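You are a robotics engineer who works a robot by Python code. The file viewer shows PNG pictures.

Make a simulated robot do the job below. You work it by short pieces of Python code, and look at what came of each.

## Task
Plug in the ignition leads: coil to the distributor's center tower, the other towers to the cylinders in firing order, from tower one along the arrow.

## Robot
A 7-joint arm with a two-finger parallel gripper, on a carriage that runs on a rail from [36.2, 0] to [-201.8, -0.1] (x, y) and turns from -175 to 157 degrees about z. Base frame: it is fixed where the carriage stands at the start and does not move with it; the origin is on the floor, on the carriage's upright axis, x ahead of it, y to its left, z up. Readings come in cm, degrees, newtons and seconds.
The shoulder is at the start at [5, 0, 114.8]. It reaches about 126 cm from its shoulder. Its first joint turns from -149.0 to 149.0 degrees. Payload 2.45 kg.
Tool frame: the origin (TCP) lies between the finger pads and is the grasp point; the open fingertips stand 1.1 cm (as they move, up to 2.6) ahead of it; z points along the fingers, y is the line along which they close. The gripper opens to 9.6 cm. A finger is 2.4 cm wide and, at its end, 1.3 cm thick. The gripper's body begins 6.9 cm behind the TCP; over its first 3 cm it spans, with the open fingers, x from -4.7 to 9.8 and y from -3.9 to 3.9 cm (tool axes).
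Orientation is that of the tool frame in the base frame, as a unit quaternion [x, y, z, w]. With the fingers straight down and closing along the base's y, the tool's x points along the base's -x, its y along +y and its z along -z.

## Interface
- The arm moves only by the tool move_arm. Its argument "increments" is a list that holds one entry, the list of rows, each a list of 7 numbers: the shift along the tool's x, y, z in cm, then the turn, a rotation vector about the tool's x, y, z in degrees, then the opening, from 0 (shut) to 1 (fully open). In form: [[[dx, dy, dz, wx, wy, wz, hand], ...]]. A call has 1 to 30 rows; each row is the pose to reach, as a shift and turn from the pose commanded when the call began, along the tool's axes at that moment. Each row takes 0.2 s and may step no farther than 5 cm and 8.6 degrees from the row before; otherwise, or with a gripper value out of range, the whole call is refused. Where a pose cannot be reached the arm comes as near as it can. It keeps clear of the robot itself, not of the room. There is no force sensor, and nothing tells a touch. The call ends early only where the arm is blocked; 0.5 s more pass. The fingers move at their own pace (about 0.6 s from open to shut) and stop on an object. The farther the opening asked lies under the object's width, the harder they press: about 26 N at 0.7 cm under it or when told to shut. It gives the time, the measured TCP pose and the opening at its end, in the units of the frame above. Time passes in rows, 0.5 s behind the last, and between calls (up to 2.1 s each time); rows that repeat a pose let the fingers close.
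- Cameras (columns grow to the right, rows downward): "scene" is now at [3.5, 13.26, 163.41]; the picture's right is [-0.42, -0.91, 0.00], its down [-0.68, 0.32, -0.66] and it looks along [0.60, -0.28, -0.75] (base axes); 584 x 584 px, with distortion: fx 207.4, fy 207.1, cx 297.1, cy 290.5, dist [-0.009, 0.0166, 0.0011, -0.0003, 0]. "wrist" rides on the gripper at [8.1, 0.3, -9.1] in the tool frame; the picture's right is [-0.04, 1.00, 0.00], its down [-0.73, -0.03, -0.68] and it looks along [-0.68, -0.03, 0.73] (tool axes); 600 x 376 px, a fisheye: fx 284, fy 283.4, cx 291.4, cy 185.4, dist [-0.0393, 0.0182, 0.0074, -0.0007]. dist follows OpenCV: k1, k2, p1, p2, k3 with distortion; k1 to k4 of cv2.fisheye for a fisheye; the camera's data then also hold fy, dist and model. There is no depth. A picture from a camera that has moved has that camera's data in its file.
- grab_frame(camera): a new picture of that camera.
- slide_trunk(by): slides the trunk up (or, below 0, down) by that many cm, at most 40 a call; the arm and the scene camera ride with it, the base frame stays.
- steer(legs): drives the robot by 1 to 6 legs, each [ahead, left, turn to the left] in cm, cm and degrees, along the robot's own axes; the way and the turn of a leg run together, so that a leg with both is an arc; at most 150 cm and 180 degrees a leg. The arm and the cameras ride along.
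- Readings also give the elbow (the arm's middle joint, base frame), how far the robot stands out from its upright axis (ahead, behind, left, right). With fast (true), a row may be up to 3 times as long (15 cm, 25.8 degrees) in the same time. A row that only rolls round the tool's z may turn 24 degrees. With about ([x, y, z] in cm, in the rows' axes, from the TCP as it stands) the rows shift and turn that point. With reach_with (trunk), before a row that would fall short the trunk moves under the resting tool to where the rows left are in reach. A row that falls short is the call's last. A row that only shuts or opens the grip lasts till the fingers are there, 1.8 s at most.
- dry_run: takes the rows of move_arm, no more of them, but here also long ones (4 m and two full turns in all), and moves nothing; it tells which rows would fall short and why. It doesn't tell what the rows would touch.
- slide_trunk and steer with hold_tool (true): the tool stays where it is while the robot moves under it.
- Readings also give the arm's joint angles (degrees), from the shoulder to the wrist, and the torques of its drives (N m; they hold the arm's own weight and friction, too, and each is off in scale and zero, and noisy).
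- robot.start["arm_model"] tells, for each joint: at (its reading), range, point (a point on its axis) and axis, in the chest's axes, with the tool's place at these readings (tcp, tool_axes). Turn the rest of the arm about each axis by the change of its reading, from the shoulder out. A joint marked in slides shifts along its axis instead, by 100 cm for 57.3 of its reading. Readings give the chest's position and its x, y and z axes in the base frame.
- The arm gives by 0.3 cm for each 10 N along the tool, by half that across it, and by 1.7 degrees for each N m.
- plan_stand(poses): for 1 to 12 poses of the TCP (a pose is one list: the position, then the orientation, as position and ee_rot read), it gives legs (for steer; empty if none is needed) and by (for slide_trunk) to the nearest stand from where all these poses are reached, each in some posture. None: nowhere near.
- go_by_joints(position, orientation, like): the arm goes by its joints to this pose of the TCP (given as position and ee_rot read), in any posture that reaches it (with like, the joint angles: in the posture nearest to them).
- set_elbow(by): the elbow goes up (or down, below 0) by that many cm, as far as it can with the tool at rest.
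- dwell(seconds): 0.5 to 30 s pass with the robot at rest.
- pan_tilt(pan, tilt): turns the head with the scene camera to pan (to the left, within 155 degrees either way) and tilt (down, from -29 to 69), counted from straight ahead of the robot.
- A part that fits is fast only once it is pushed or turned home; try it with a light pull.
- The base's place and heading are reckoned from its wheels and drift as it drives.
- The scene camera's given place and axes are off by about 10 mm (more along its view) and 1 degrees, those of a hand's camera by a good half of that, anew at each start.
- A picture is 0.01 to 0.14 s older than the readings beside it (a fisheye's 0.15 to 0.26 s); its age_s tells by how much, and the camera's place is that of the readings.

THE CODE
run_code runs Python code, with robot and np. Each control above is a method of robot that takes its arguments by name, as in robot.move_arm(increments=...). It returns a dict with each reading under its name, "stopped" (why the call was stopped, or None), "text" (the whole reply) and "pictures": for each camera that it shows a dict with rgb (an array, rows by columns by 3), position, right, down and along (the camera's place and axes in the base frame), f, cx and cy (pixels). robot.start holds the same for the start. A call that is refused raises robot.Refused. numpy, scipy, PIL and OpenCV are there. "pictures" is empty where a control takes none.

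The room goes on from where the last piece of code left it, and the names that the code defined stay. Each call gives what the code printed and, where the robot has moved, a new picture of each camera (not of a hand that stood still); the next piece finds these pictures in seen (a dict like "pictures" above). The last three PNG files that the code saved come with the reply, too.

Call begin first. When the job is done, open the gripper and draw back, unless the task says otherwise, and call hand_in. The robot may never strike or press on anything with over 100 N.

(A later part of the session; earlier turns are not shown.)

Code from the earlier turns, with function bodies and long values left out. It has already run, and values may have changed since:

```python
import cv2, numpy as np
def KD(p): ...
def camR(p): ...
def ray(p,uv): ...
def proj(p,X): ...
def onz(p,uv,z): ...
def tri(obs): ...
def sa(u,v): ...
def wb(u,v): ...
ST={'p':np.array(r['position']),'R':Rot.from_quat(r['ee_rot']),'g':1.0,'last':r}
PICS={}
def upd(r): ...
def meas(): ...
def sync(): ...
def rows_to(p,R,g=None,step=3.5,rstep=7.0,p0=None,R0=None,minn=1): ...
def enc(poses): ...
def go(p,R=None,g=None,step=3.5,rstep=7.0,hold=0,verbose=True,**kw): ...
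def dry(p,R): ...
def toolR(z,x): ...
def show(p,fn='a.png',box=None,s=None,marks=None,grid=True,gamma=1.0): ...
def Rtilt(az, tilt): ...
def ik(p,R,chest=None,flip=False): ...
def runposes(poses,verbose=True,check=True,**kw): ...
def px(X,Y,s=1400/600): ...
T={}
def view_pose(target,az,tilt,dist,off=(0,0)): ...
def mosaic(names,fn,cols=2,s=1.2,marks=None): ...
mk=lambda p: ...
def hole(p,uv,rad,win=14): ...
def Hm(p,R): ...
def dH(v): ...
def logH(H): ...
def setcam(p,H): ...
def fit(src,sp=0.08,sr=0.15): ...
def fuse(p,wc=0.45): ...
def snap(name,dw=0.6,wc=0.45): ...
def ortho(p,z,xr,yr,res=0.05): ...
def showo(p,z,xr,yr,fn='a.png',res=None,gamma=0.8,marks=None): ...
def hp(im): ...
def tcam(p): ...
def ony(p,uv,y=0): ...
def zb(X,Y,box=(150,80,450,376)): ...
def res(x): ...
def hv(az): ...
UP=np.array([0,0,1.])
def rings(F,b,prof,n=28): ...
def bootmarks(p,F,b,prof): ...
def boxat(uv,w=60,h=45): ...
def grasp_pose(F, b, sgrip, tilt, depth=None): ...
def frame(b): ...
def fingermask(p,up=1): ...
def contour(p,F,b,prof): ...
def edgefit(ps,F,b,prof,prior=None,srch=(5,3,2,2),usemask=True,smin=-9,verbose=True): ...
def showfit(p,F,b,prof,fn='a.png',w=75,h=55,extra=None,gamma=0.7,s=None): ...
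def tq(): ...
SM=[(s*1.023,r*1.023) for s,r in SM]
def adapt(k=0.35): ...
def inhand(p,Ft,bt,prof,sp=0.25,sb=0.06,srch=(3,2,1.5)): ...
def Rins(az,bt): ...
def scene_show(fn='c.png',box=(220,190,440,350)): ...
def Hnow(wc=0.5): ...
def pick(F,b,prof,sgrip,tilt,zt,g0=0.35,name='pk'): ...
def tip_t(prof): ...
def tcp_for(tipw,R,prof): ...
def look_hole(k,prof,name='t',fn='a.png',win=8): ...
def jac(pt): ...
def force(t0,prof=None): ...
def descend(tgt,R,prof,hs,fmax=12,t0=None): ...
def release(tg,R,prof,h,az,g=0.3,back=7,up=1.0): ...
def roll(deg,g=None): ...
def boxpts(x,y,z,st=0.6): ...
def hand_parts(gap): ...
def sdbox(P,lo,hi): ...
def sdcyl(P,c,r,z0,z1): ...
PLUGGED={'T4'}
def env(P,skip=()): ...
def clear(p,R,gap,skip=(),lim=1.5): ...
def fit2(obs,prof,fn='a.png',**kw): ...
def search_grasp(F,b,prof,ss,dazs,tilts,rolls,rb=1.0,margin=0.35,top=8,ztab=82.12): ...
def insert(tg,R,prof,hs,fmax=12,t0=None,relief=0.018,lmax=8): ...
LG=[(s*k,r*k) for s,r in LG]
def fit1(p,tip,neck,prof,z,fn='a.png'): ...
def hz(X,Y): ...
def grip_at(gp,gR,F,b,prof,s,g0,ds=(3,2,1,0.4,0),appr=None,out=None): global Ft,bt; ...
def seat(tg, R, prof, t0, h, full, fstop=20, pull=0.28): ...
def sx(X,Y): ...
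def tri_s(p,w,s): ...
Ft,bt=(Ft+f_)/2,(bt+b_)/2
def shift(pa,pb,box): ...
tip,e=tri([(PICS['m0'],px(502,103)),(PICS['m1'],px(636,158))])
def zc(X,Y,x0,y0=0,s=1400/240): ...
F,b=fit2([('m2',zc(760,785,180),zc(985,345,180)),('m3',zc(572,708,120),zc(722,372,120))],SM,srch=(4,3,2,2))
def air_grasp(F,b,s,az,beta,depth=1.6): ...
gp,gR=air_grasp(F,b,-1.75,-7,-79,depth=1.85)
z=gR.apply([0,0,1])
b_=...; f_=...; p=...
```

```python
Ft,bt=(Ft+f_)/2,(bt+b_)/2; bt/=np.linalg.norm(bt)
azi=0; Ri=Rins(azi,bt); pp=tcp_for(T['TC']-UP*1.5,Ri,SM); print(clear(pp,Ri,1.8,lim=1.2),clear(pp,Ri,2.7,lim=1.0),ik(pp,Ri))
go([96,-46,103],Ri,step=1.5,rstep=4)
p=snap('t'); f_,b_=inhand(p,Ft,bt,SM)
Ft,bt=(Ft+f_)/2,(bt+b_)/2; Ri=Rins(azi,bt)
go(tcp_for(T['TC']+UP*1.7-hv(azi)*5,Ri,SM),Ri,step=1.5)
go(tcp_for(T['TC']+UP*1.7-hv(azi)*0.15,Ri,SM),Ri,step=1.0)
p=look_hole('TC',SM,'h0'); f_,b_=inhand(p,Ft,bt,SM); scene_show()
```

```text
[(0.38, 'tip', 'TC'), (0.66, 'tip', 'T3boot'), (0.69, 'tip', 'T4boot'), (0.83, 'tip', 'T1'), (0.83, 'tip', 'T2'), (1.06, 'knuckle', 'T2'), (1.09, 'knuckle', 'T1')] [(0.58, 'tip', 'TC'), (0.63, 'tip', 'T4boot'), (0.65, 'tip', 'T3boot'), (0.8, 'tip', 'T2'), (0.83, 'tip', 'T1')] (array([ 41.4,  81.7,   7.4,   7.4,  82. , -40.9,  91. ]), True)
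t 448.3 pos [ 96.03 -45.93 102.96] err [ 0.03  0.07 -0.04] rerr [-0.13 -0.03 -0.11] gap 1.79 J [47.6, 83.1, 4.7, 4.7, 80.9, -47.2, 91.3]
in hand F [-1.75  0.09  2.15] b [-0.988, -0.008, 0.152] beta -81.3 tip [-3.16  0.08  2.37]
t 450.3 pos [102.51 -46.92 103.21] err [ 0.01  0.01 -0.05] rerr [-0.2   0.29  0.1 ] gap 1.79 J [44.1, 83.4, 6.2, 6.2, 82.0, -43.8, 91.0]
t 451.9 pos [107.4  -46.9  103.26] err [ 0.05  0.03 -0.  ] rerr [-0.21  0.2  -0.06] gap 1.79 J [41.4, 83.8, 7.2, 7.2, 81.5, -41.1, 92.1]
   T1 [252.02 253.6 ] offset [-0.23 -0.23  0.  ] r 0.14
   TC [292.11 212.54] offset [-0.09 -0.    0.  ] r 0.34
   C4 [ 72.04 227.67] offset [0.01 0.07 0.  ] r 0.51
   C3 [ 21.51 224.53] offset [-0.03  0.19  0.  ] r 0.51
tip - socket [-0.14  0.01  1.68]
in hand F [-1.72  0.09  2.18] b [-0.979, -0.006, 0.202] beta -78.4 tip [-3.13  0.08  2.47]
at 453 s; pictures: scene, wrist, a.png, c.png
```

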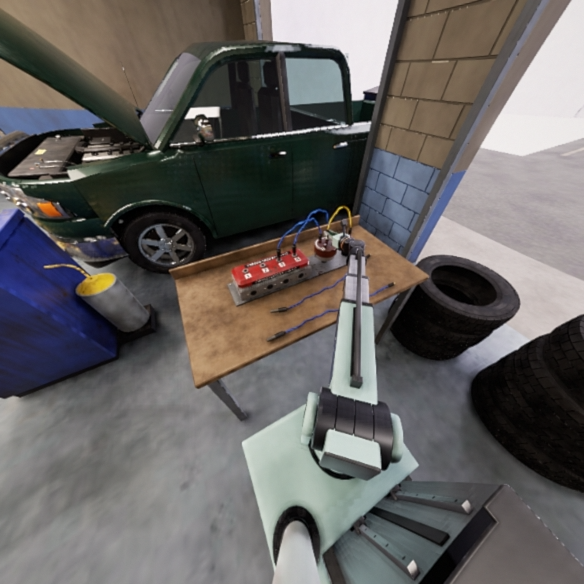

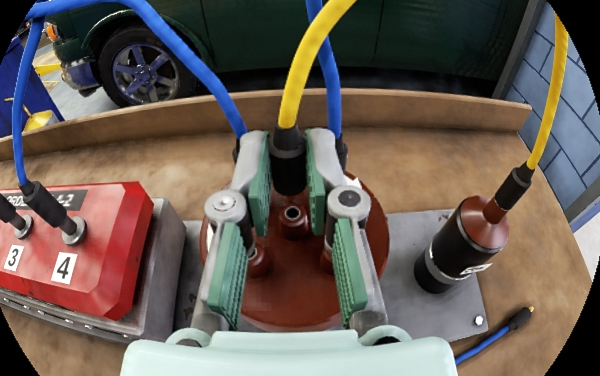

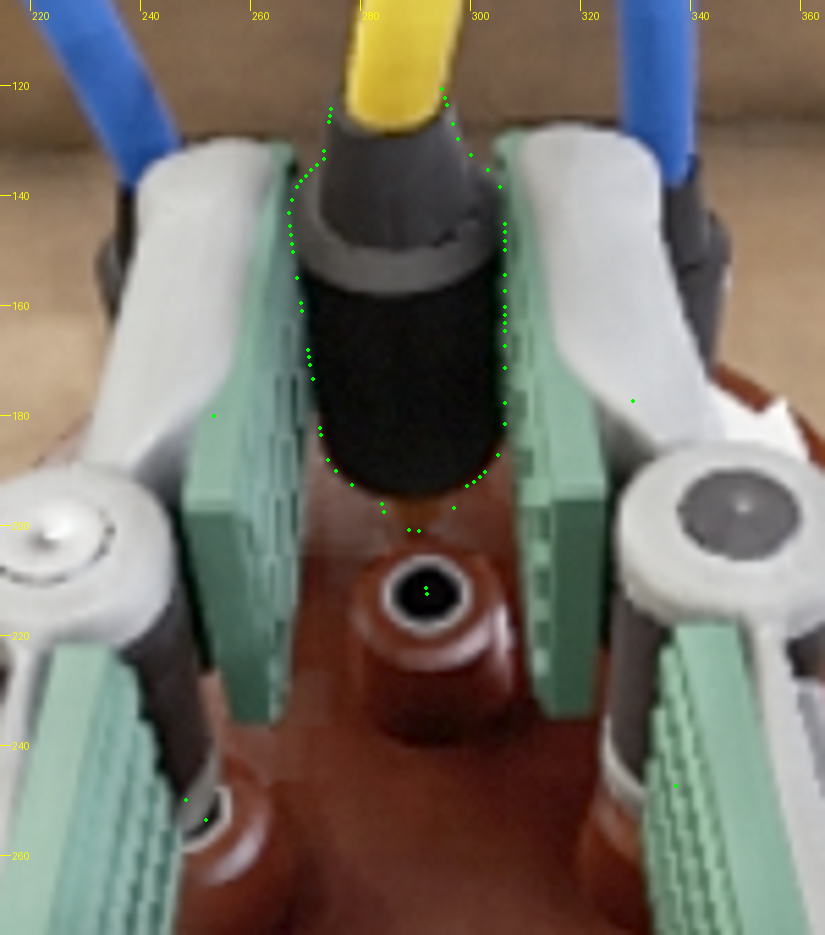

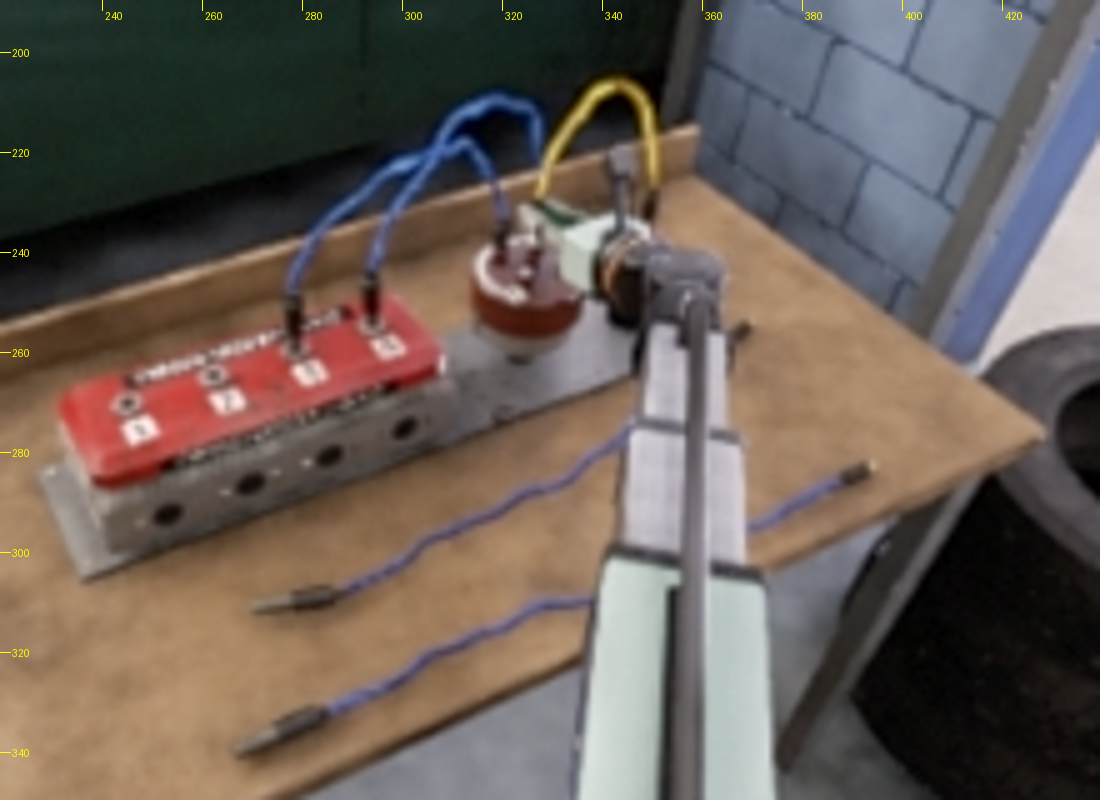

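```python
Ft=np.array([-1.735,0.09,2.18]); bt=np.array([-0.981,0,0.196]); bt/=np.linalg.norm(bt); Ri=Rins(azi,bt)
tg=T['TC']+[-0.06,0,0]
tg,t0,h,f=insert(tg,Ri,SM,[0.8,0.3,0,-0.2,-0.4,-0.6,-0.8],fmax=6)
if h==-0.8:
    tg,d=seat(tg,Ri,SM,t0,h,1.45,pull=0.25)
    insert(tg,Ri,SM,[-1.7,-2.2],fmax=24,t0=t0,relief=0)
p=look_hole('TC',SM,'h2','a.png')
```

```text
h  0.80 tip [ 0.02 -0.1   0.77] F [0. 0. 0.] rerr [-0.2 -0.  -0.1]
h  0.30 tip [0.01 0.1  0.26] F [ 0.3  0.3 -0.2] rerr [-0.2  0.1 -0.1]
h  0.00 tip [ 0.   -0.02  0.03] F [-0.2 -0.1 -0.8] rerr [-0.2  0.1 -0.1]
h -0.20 tip [-0.02  0.07 -0.22] F [-0.5 -1.  -0.1] rerr [-0.2  0.1 -0.1]
h -0.40 tip [ 0.01 -0.08 -0.32] F [-0.3 -2.6  1.9] rerr [-0.4 -0.1 -0.3]
h -0.60 tip [ 0.01  0.15 -0.47] F [-1.1 -1.8  3.6] rerr [-0.2 -0.1 -0.1]
h -0.80 tip [-0.04  0.14 -0.7 ] F [ 1.  -1.4  1.6] rerr [-0.2 -0.  -0.1]
h -0.97 tip [ 0.02  0.01 -0.76] F [-0.4 -0.9  5.1] rerr [-0.1 -0.1 -0.1]
h -1.14 tip [ 0.02  0.01 -0.84] F [-0.4 -0.8  7.7] rerr [-0.1 -0.2 -0.1]
h -1.31 tip [-0.03  0.13 -0.86] F [ 0.5 -0.8  9.5] rerr [-0.1 -0.4 -0.2]
h -1.48 tip [-0.07 -0.02 -1.18] F [ 0.8 -1.4  8.8] rerr [-0.2 -0.3  0. ]
h -1.65 tip [ 0.02  0.02 -1.28] F [ 0.2 -1.3  8.5] rerr [-0.1 -0.3  0.2]
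h -1.82 tip [ 0.03  0.01 -1.33] F [ 0.4 -1.  10.8] rerr [-0.2 -0.4 -0.1]
h -1.99 tip [ 0.07 -0.05 -1.4 ] F [ 0.6 -1.3 13.4] rerr [-0.2 -0.7 -0.1]
h -2.16 tip [ 0.07 -0.05 -1.4 ] F [ 1.6 -1.7 18.1] rerr [-0.1 -1.  -0.2]
h -2.33 tip [ 0.05 -0.02 -1.4 ] F [ 0.7 -1.5 21.9] rerr [-0.1 -1.2 -0.1]
depth -1.4 pull:
h -1.70 tip [ 0.05 -0.   -1.39] F [-0.7 -0.5 10.4] rerr [ 0.  -0.8  0. ]
h -1.40 tip [ 0.04 -0.01 -1.39] F [-1.8  0.2  3.3] rerr [-0.1 -0.3  0.1]
h -1.25 tip [ 0.03 -0.   -1.39] F [ 0.1  1.3 -0.6] rerr [-0.1 -0.   0.2]
h -1.10 tip [ 0.03 -0.01 -1.39] F [-0.8  2.2 -4.7] rerr [0.  0.1 0.2]
h -1.70 tip [ 0.03 -0.01 -1.38] F [-0.7  0.7  7.3] rerr [-0.2 -0.2  0. ]
h -2.20 tip [ 0.04 -0.   -1.41] F [ 0.6 -0.1 16.2] rerr [-0.1 -0.7 -0.1]
   C4 [ 50.91 210.33] offset [-0.04  0.05  0.  ] r 0.54
tip - socket [-0.07 -0.12 -1.39]
at 465 s; pictures: scene, wrist, a.png
```

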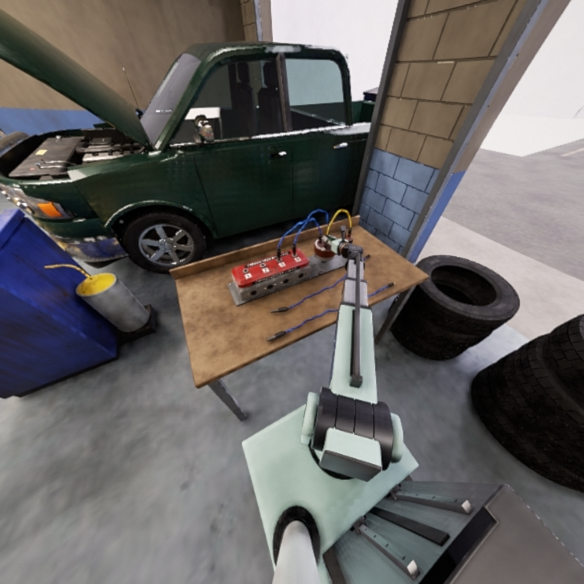

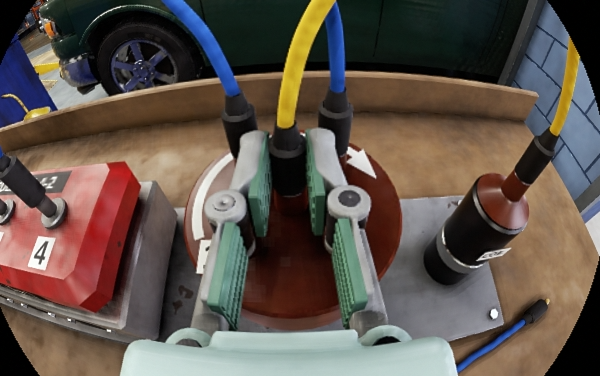

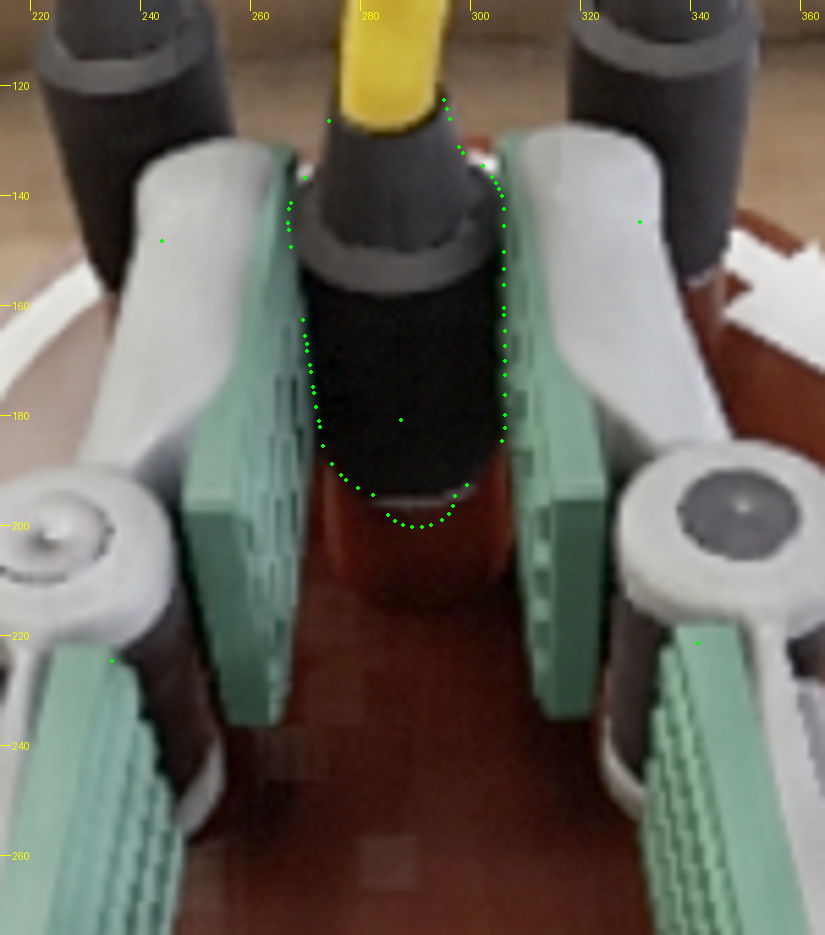

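```python
release(tg,Ri,SM,-1.35,azi,g=0.28,back=16,up=3); PLUGGED.add('TC')
p=snap('t'); show(p,'b.png',s=1.6)
go([86,-52,103],Rtilt(20,55))
go([78,-64,98],Rtilt(65,10),g=0.36)
tip=onz(PICS['y1'],(358.5,246),82.95); neck=onz(PICS['y1'],(274,246.5),82.95); b=(tip-neck)/np.linalg.norm(tip-neck); F=tip-1.43*b; print(F,b)
gp,gR=grasp_pose(F,b,-1.75,10,1.85)
go(gp+UP*4,gR)
p=snap('t'); F,b=edgefit([p],F,b,SM,prior=lambda f,b:np.r_[(f[2]-82.95)/0.05,b[2]/0.01],srch=(8,5,3,2)); showfit(p,F,b,SM,s=6)
```

```text
t 470.6 pos [ 91.52 -46.89 103.13] err [ 0.02  0.21 -0.11] rerr [-0.09 -0.01 -0.07] gap 2.62 J [51.5, 83.0, 4.2, 4.2, 81.1, -51.1, 90.0]
t 472.7 pos [ 86.01 -52.03 103.01] err [ 0.01 -0.03  0.01] rerr [0.05 0.21 0.05] gap 2.62 J [57.8, 90.5, 6.4, 6.4, 54.2, -80.4, 97.5]
t 475.0 pos [ 78.07 -64.05  98.13] err [ 0.07 -0.05  0.13] rerr [-0.12 -0.01  0.08] gap 3.47 J [57.0, 93.3, 9.8, 9.8, 8.5, -98.4, 58.7]
[ 75.85 -70.59  82.95] [-0.01 -1.    0.  ]
t 476.5 pos [ 76.  -68.5  88.7] err [ 0.13  0.02 -0.07] rerr [ 0.18  0.19 -0.01] gap 3.47 J [56.2, 86.6, 9.2, 9.2, -5.9, -78.5, 35.1]
fit F [ 75.97 -70.32  82.95] b [-0.009, -1.0, -0.002] medres px 0.28 n 106
at 477 s; pictures: scene, wrist, b.png, a.png
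```

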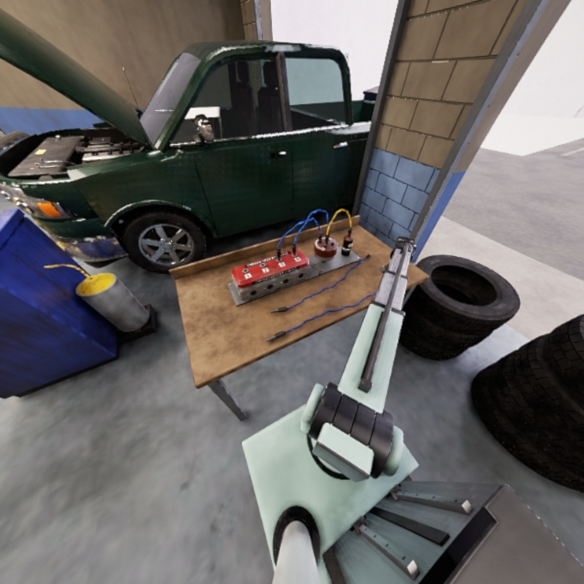

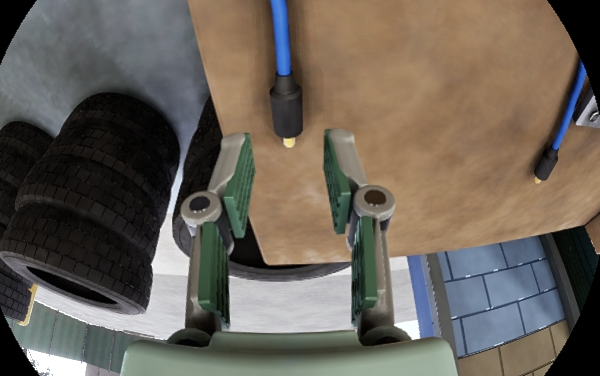

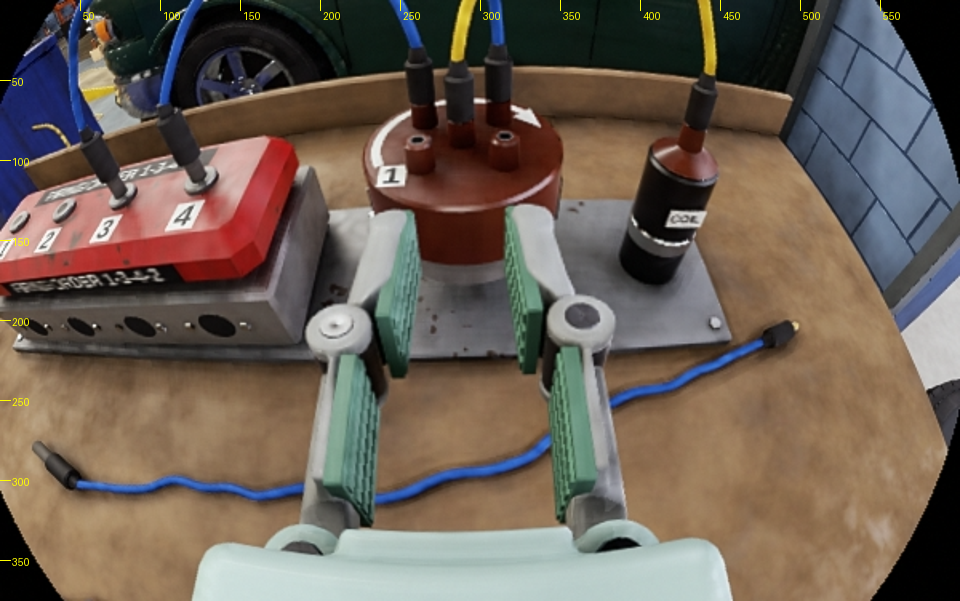

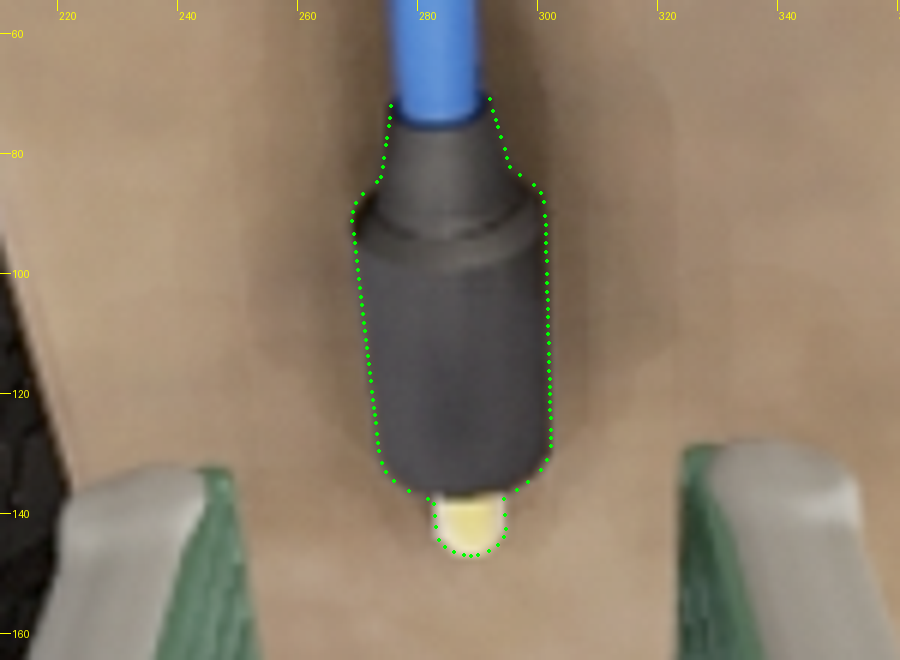

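```python
Ft,bt=pick(F,b,SM,-1.75,10,84.76)
go([80,-68.5,90],step=2)
p=snap('t'); Ft,bt=inhand(p,Ft,bt,SM)
go([92,-68,95],Rtilt(80,0),step=2,rstep=5)
scene_show('a.png')
go([92,-60,101],Rtilt(45,35),step=2,rstep=5)
azi=0; Ri=Rins(azi,bt)
go([94,-49,104],Rins(15,bt),step=2,rstep=5)
p=snap('t'); f_,b_=inhand(p,Ft,bt,SM); scene_show('b.png')
```

```text
t 479.0 pos [ 75.9  -68.19  84.61] err [-0.08  0.07 -0.15] rerr [ 0.05  0.19 -0.09] gap 3.47 J [56.2, 83.6, 9.2, 9.2, -6.0, -75.6, 35.5]
[-0.71 26.89 -3.32 -2.96 -0.01  0.18 -0.1 ] [-1.03 26.59 -5.06 -3.24 -0.01  0.4  -0.11]
fit F [ 75.99 -70.24  82.95] b [-0.012, -0.999, -0.037] medres px 0.24 n 123
t 480.8 pos [ 75.91 -68.16  84.6 ] err [-0.07  0.1  -0.16] rerr [ 0.05  0.19 -0.09] gap 1.8 J [56.2, 83.6, 9.2, 9.2, -5.9, -75.6, 35.5]
before closing [-1.72  0.08  2.07] [-0.978, -0.001, 0.208]
t 482.2 pos [ 79.96 -68.48  90.01] err [-0.04  0.02  0.01] rerr [-0.03  0.27 -0.1 ] gap 1.8 J [53.8, 87.5, 9.8, 9.8, -6.2, -79.7, 37.4]
in hand F [-1.91  0.09  2.28] b [-0.982, -0.004, 0.191] beta -79.0 tip [-3.31  0.08  2.55]
t 484.8 pos [ 92.2  -68.03  94.88] err [ 0.2  -0.03 -0.12] rerr [-0.    0.    0.18] gap 1.8 J [48.9, 91.2, 12.6, 12.6, 0.0, -91.1, 50.9]
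t 487.4 pos [ 92.03 -60.05 100.96] err [ 0.03 -0.05 -0.04] rerr [-0.22  0.04 -0.19] gap 1.8 J [53.7, 92.6, 11.2, 11.2, 34.7, -97.0, 84.2]
t 490.2 pos [ 94.07 -48.99 103.91] err [ 0.07  0.01 -0.09] rerr [ 0.21  0.33 -0.07] gap 1.8 J [53.2, 84.4, 6.4, 6.4, 80.2, -67.6, 88.6]
in hand F [-1.91  0.09  2.31] b [-0.981, 0.003, 0.192] beta -78.9 tip [-3.31  0.1   2.59]
at 491 s; pictures: scene, wrist, a.png, b.png
```

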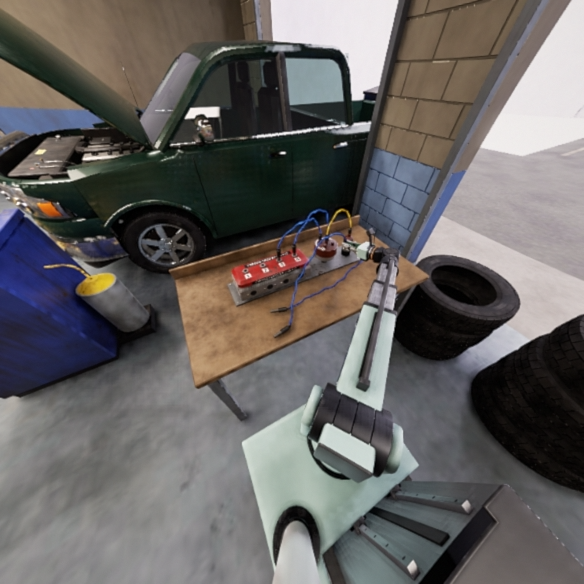

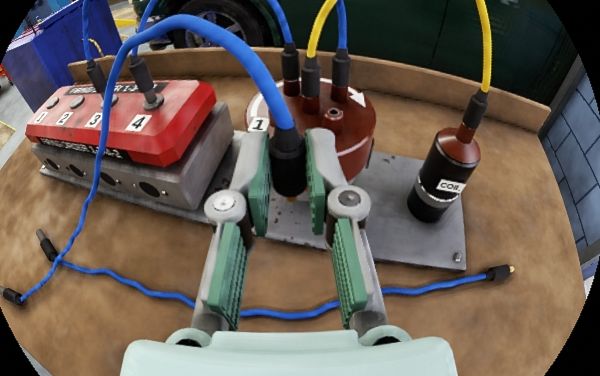

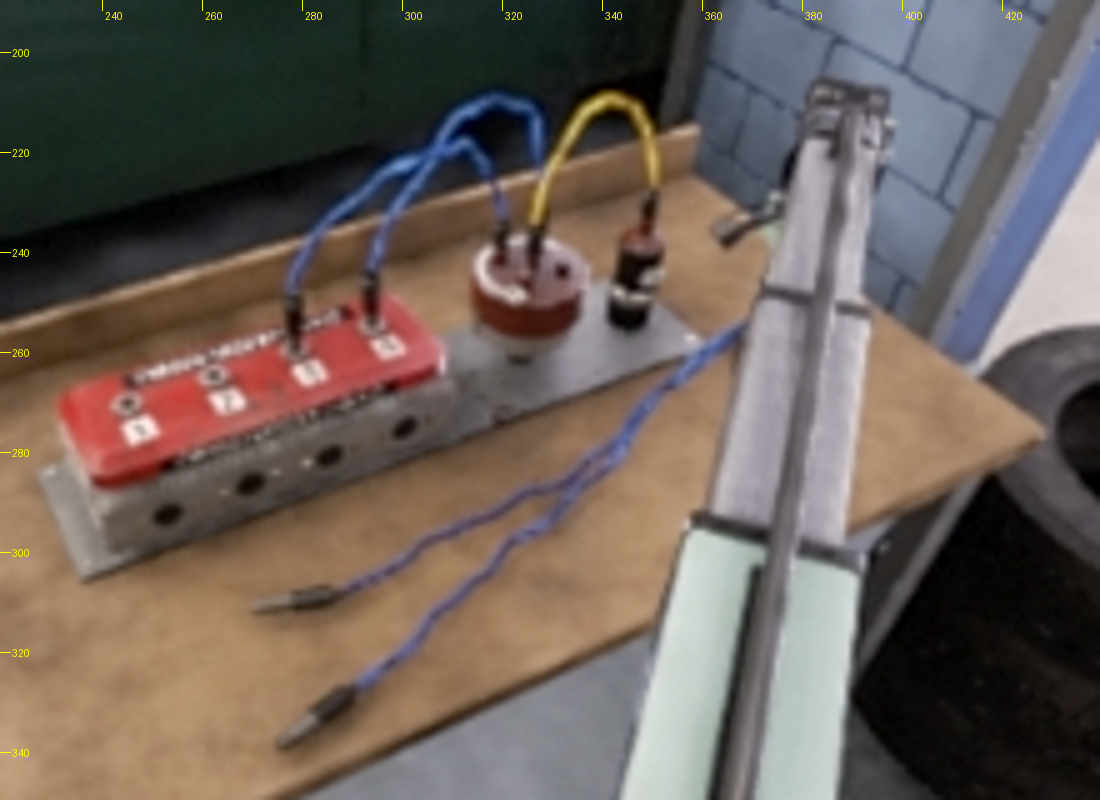

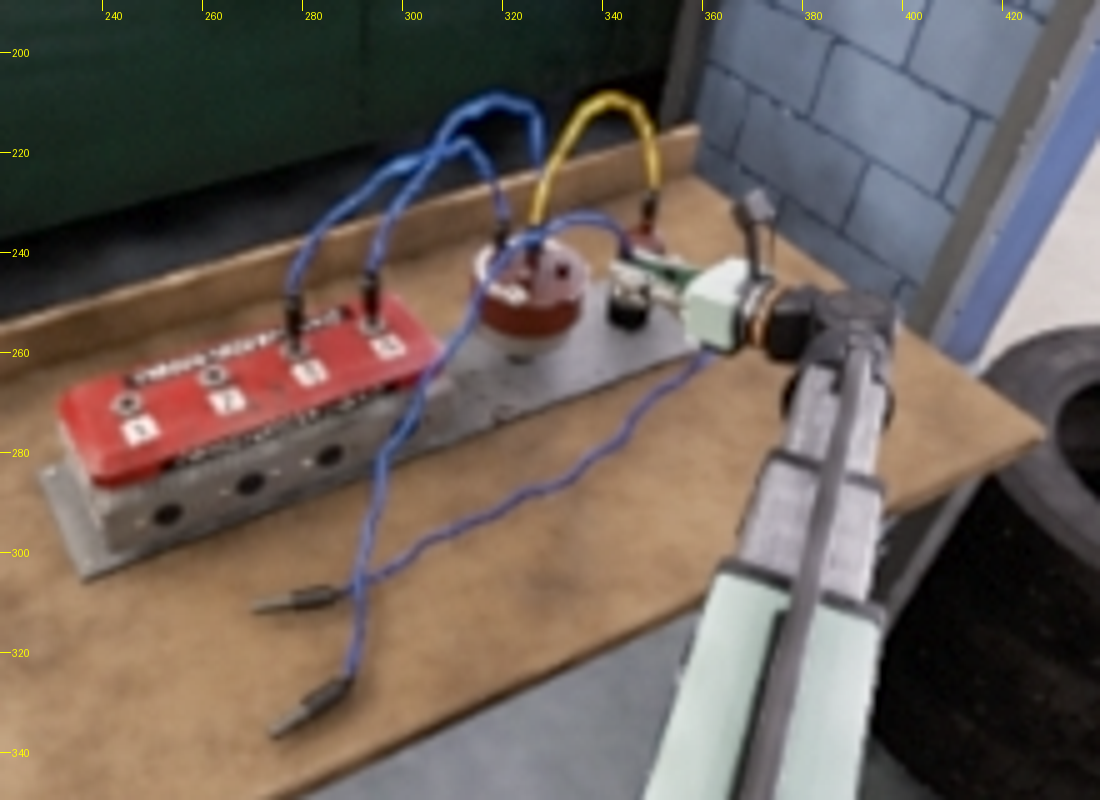

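```python
Ft=np.array([-1.86,0.09,2.24]); bt=b_.copy(); azi=-5; Ri=Rins(azi,bt)
pp=tcp_for(T['T1']-UP*1.5,Ri,SM); print(clear(pp,Ri,2.7,lim=1.2),ik(pp,Ri))
go(tcp_for(T['T1']+UP*1.7-hv(azi)*5,Ri,SM),Ri,step=1.5,rstep=4)
go(tcp_for(T['T1']+UP*1.7-hv(azi)*0.1,Ri,SM),Ri,step=1.0)
p=look_hole('T1',SM,'h0'); f_,b_=inhand(p,Ft,bt,SM); scene_show()
```

```text
[(0.68, 'tip', 'T1'), (0.9, 'tip', 'TCboot')] (array([ 39.8,  81. ,   6. ,   6. ,  83.5, -34.4,  90.4]), True)
t 492.7 pos [ 99.98 -43.75 103.51] err [0.01 0.05 0.09] rerr [0.27 0.12 0.15] gap 1.8 J [42.4, 83.4, 4.8, 4.8, 80.2, -37.6, 94.1]
t 494.2 pos [104.8  -44.12 103.29] err [-0.06  0.1  -0.13] rerr [0.19 0.13 0.24] gap 1.8 J [39.8, 83.8, 5.9, 5.9, 79.4, -35.1, 95.4]
   T1 [293.82 212.65] offset [-0.15 -0.03  0.  ] r 0.33
   T2 [374.56 203.26] offset [-0.17 -0.1   0.  ] r 0.28
   C4 [ 95.02 219.19] offset [-0.09  0.04  0.  ] r 0.57
tip - socket [-0.13  0.07  1.64]
in hand F [-1.78  0.1   2.16] b [-0.987, 0.017, 0.158] beta -80.9 tip [-3.2   0.12  2.38]
at 495 s; pictures: scene, wrist, a.png, c.png
```

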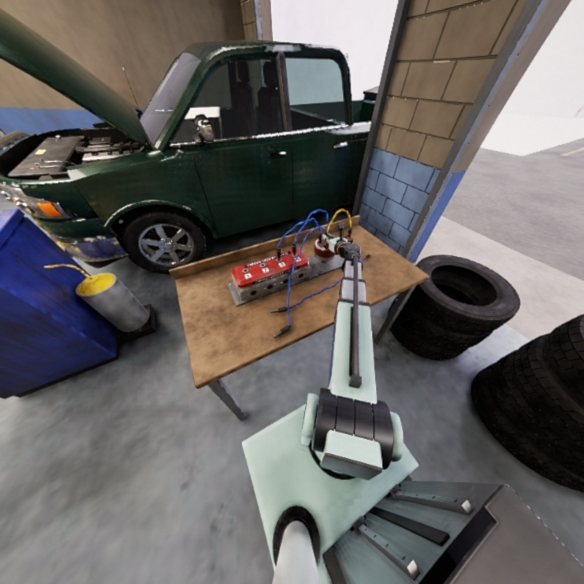

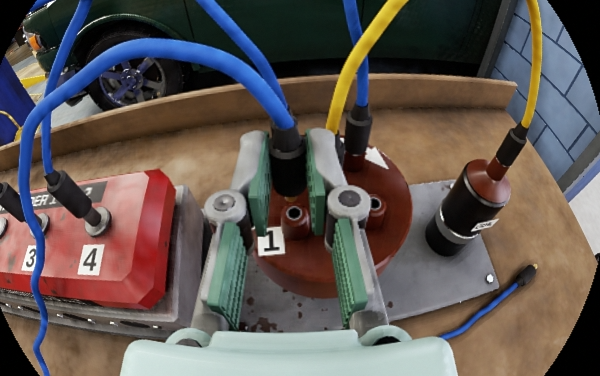

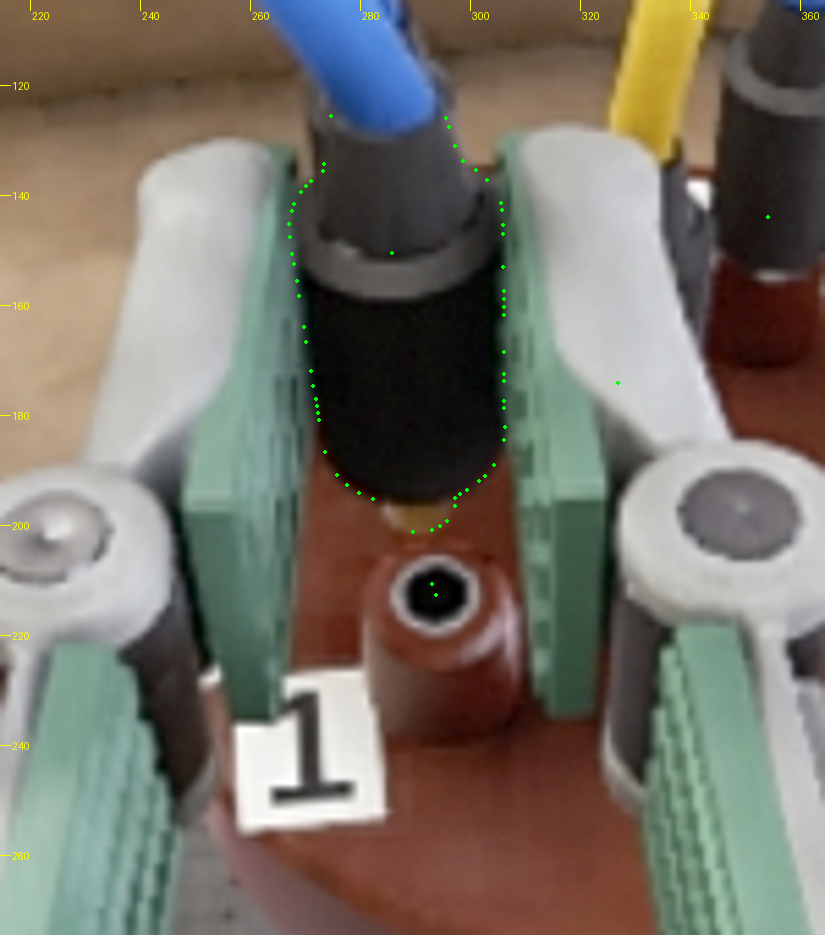

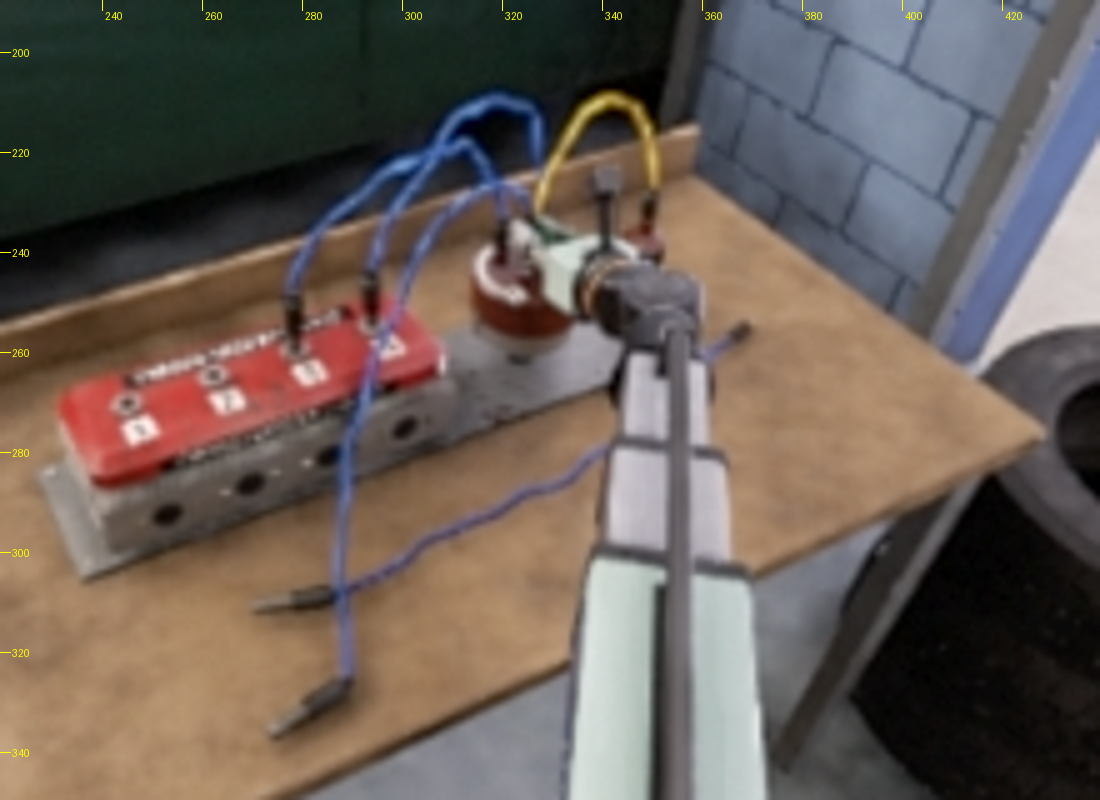

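```python
tg=T['T1']+[-0.15,-0.03,0]-[-0.03,0.06,0]+0.07*hv(azi)
tg,t0,h,f=insert(tg,Ri,SM,[0.8,0.3,0,-0.2,-0.4,-0.6,-0.8],fmax=6)
if h==-0.8:
    tg,d=seat(tg,Ri,SM,t0,h,1.45,pull=0.25)
    insert(tg,Ri,SM,[-1.7,-2.2],fmax=24,t0=t0,relief=0)
p=look_hole('T1',SM,'h2','a.png')
```

```text
h  0.80 tip [0.03 0.01 0.8 ] F [0. 0. 0.] rerr [0.2 0.  0.1]
h  0.30 tip [0.01 0.05 0.33] F [-0.3 -0.5 -0.1] rerr [0.2 0.1 0.2]
h  0.00 tip [ 0.13  0.04 -0.07] F [-0.2 -0.5 -0.6] rerr [ 0.2 -0.   0.2]
h -0.20 tip [ 0.12  0.04 -0.24] F [-0.  -0.6 -0.3] rerr [ 0.3 -0.   0.2]
h -0.40 tip [-0.    0.05 -0.44] F [ 0.1 -0.2  1. ] rerr [ 0.2 -0.   0.2]
h -0.60 tip [-0.    0.06 -0.53] F [ 0.4 -0.2  2.8] rerr [ 0.2 -0.   0.2]
h -0.80 tip [ 0.01  0.18 -0.76] F [-0.7 -0.3  2.3] rerr [0.2 0.  0.4]
h -0.97 tip [ 0.13  0.06 -0.84] F [ 0.8 -0.8  4.7] rerr [ 0.1 -0.2  0.2]
h -1.14 tip [ 0.12  0.07 -0.89] F [ 1.1 -1.6  5.8] rerr [ 0.2 -0.3  0.2]
h -1.31 tip [ 0.04  0.08 -0.98] F [-0.  -0.6  8.9] rerr [ 0.2 -0.4  0.2]
h -1.48 tip [ 0.07  0.08 -1.21] F [ 1.  -0.4  7.9] rerr [ 0.  -0.4  0.3]
h -1.65 tip [ 0.07  0.08 -1.32] F [ 1.8 -1.2  8.3] rerr [-0.2 -0.4  0.2]
h -1.82 tip [ 0.07 -0.   -1.52] F [ 0.6 -1.  10.4] rerr [-0.2 -0.4  0.3]
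h -1.99 tip [ 0.08 -0.01 -1.51] F [ 1.2 -1.2 13.2] rerr [-0.2 -0.8  0.1]
h -2.16 tip [ 0.07  0.01 -1.53] F [ 1.6 -1.3 18.4] rerr [-0.1 -0.9  0.2]
h -2.33 tip [ 0.05  0.03 -1.53] F [ 1.3 -1.4 22.8] rerr [-0.1 -1.2  0.2]
depth -1.53 pull:
h -1.83 tip [ 0.02  0.04 -1.53] F [ 0.  -0.1 11.5] rerr [-0.1 -0.8  0. ]
h -1.53 tip [ 0.02  0.04 -1.52] F [-1.6  0.9  3.7] rerr [-0.1 -0.3  0.3]
h -1.38 tip [ 0.01  0.05 -1.52] F [-1.1  0.2 -0.6] rerr [-0.   0.   0.3]
h -1.23 tip [ 0.01  0.04 -1.52] F [-1.5  0.3 -3.5] rerr [-0.   0.3  0.2]
h -1.70 tip [ 0.01  0.05 -1.51] F [-0.5 -0.1  7.5] rerr [-0.1 -0.1  0.3]
h -2.20 tip [ 0.03  0.03 -1.53] F [-0.5 -0.6 18.4] rerr [-0.1 -0.9  0. ]
   T2 [382.08 173.12] offset [-0.11 -0.1   0.  ] r 0.3
   C4 [ 74.83 201.06] offset [-0.13 -0.23  0.  ] r 0.48
tip - socket [-0.01 -0.13 -1.52]
at 508 s; pictures: scene, wrist, a.png
```

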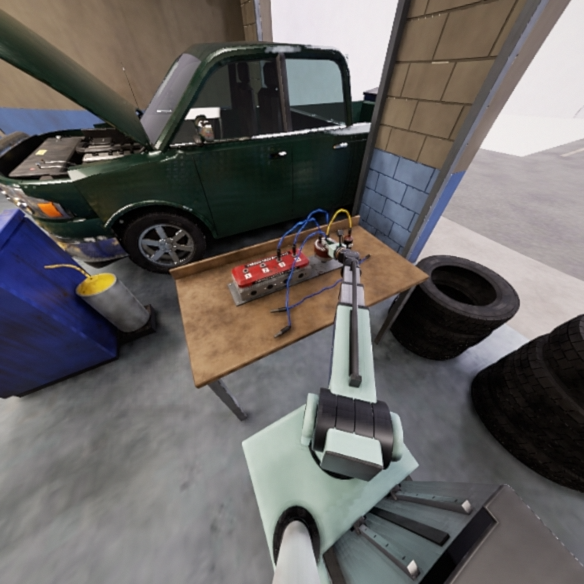

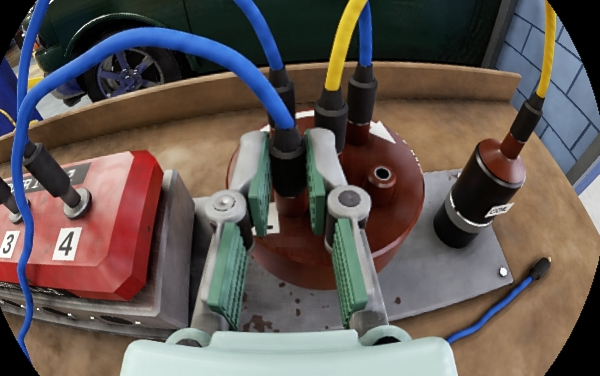

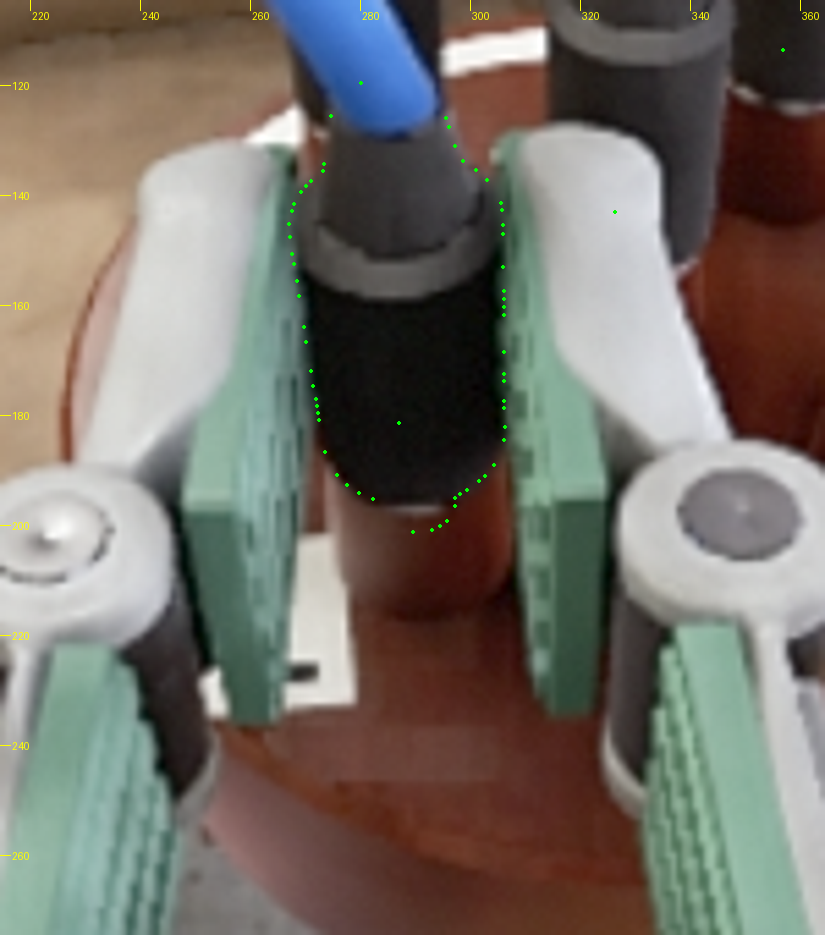

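```python
release(tg,Ri,SM,-1.45,azi,g=0.3,back=14,up=3); PLUGGED.add('T1')
go([84,-48,104],Rtilt(10,55))
go([78,-40,102],Rtilt(20,0),g=0.38)
roll(-260); print(ST['R'].apply([1,0,0]))
go([79,-14,100],Rtilt(-75,-15))
go([77,-5,95],Rtilt(-65,-18))
p=snap('n0'); show(p,'a.png'); scene_show()
```

```text
t 513.2 pos [ 91.01 -43.2  103.28] err [-0.03 -0.01  0.01] rerr [-0.07 -0.11  0.19] gap 2.83 J [48.2, 82.4, 2.9, 2.8, 81.9, -43.1, 90.8]
t 514.7 pos [ 84.27 -47.9  104.08] err [0.27 0.1  0.08] rerr [-0.06 -0.04  0.06] gap 2.83 J [56.6, 91.5, 4.3, 4.3, 52.3, -72.0, 105.0]
t 516.8 pos [ 78.15 -40.07 102.14] err [ 0.15 -0.07  0.14] rerr [-0.19 -0.27 -0.19] gap 3.66 J [41.5, 98.5, 4.3, 4.3, 0.0, -98.2, 118.6]
t 520.0 pos [ 78.04 -40.02 102.  ] err [ 0.04 -0.02  0.  ] rerr [-0.01  0.16  0.39] gap 3.66 J [41.5, 98.4, 4.3, 4.3, -0.1, -98.5, -141.8]
[ 0.17 -0.98  0.  ]
t 522.2 pos [ 78.92 -13.91  99.85] err [-0.08  0.09 -0.15] rerr [-0.1   0.13  0.1 ] gap 3.66 J [22.0, 96.7, 1.6, 1.6, 12.2, -105.6, -124.9]
t 523.4 pos [77.   -4.98 94.76] err [ 0.    0.02 -0.24] rerr [-0.31  0.2  -0.08] gap 3.66 J [13.0, 90.9, 0.6, 0.6, 14.1, -101.9, -126.3]
at 524 s; pictures: scene, wrist, a.png, c.png
```

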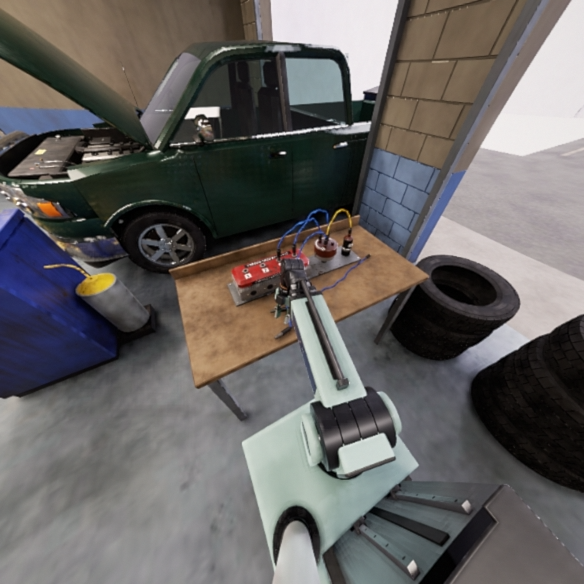

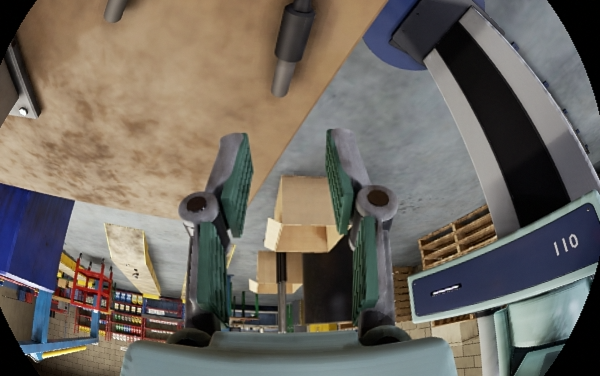

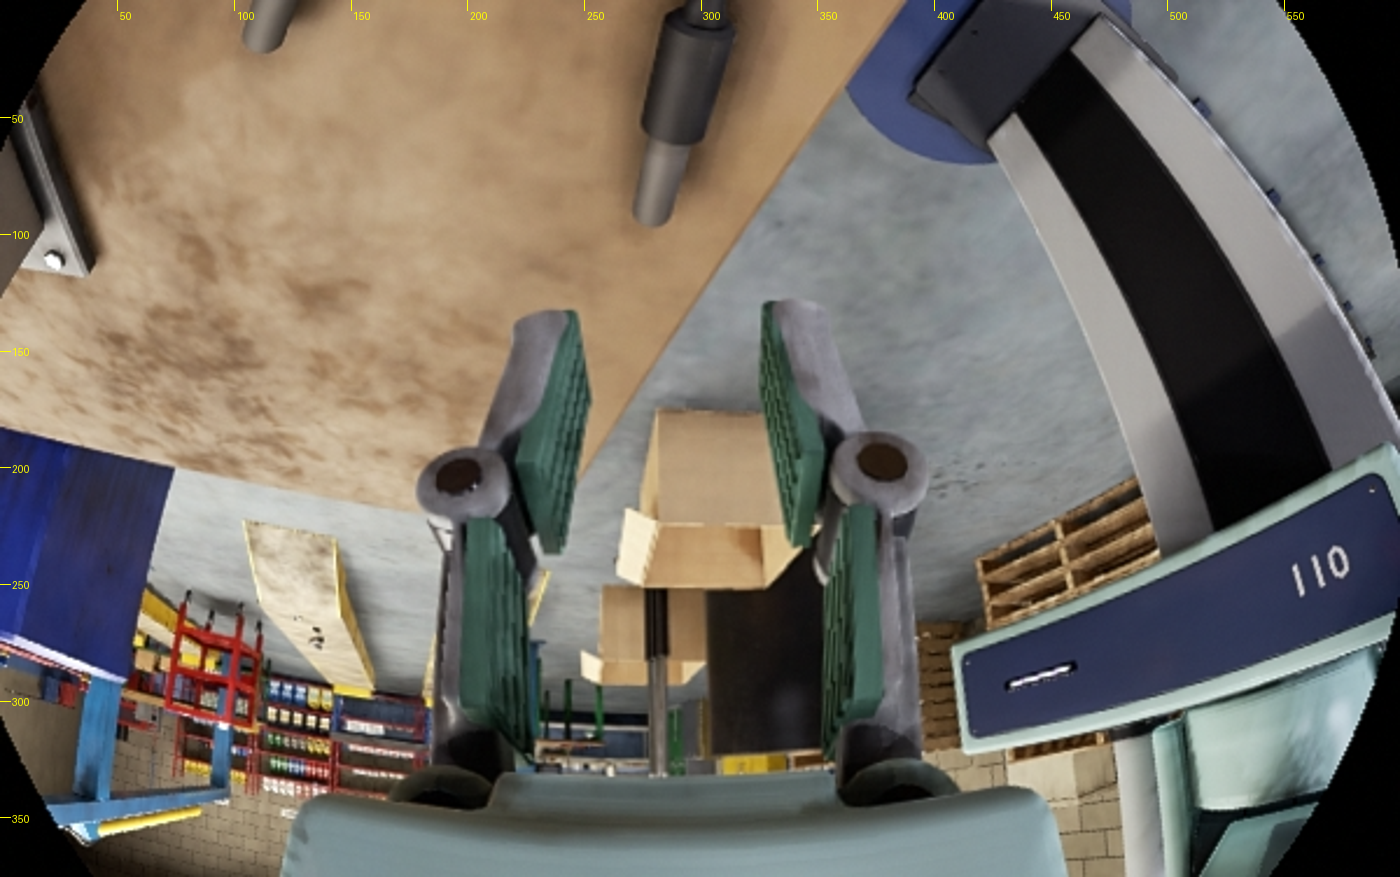

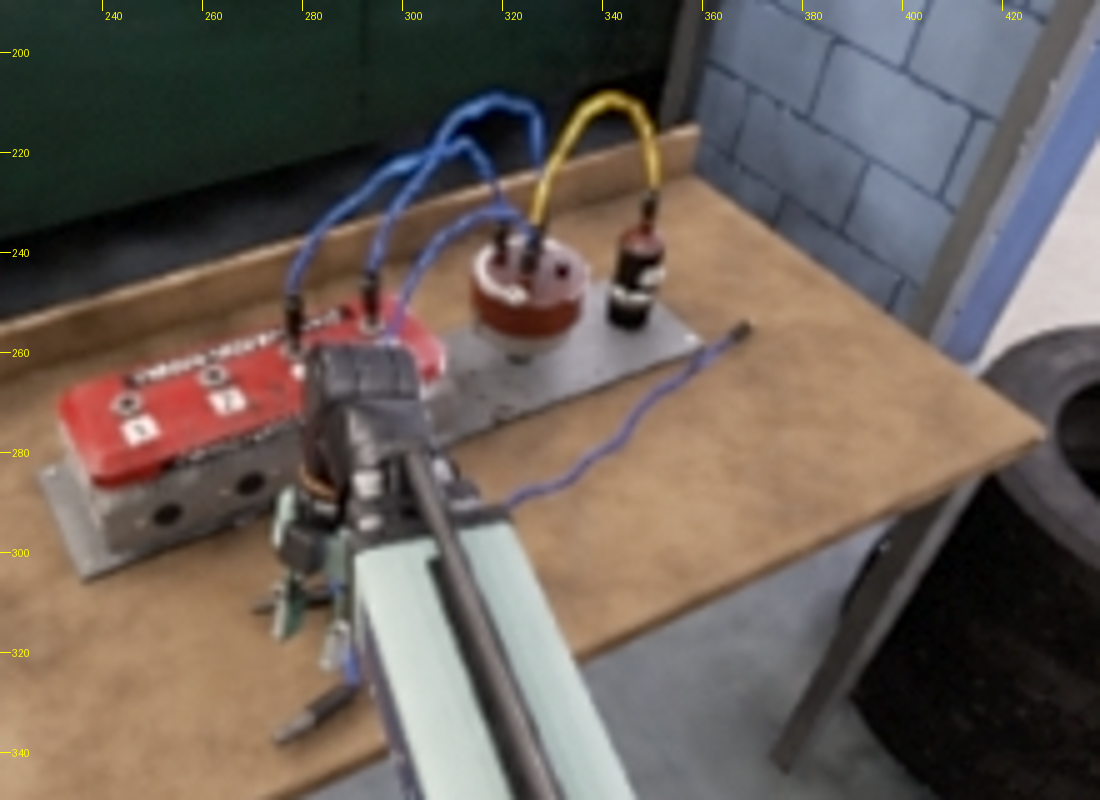

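```python
F,b=fit1(p,(654,214),(710,-12),LG,83.08)
for tl in (18,20):
    gp,gR=grasp_pose(F,b,-2.6,tl,1.85); print(gp,clear(gp,gR,3.6),ik(gp,gR),ik(gp+UP*3,gR))
```

```text
fit F [76.18 -3.78 83.08] b [-0.193, 0.981, -0.002] medres px 0.24 n 129
[76.79 -6.89 84.85] [(-0.0, 'tip', 'table')] (array([  16.6,   78.8,    0.5,    0.5,   15.8,  -87.5, -119.6]), True) (array([  16.6,   82.4,    0.4,    0.4,   15.8,  -90.9, -118.7]), True)
[76.8  -6.95 84.82] [(-0.04, 'tip', 'table')] (array([  17.4,   78.6,    0.7,    0.7,   17.4,  -88.5, -120.5]), True) (array([  17.4,   82.1,    0.5,    0.5,   17.4,  -91.9, -119.5]), True)
at 524 s; pictures: a.png
```

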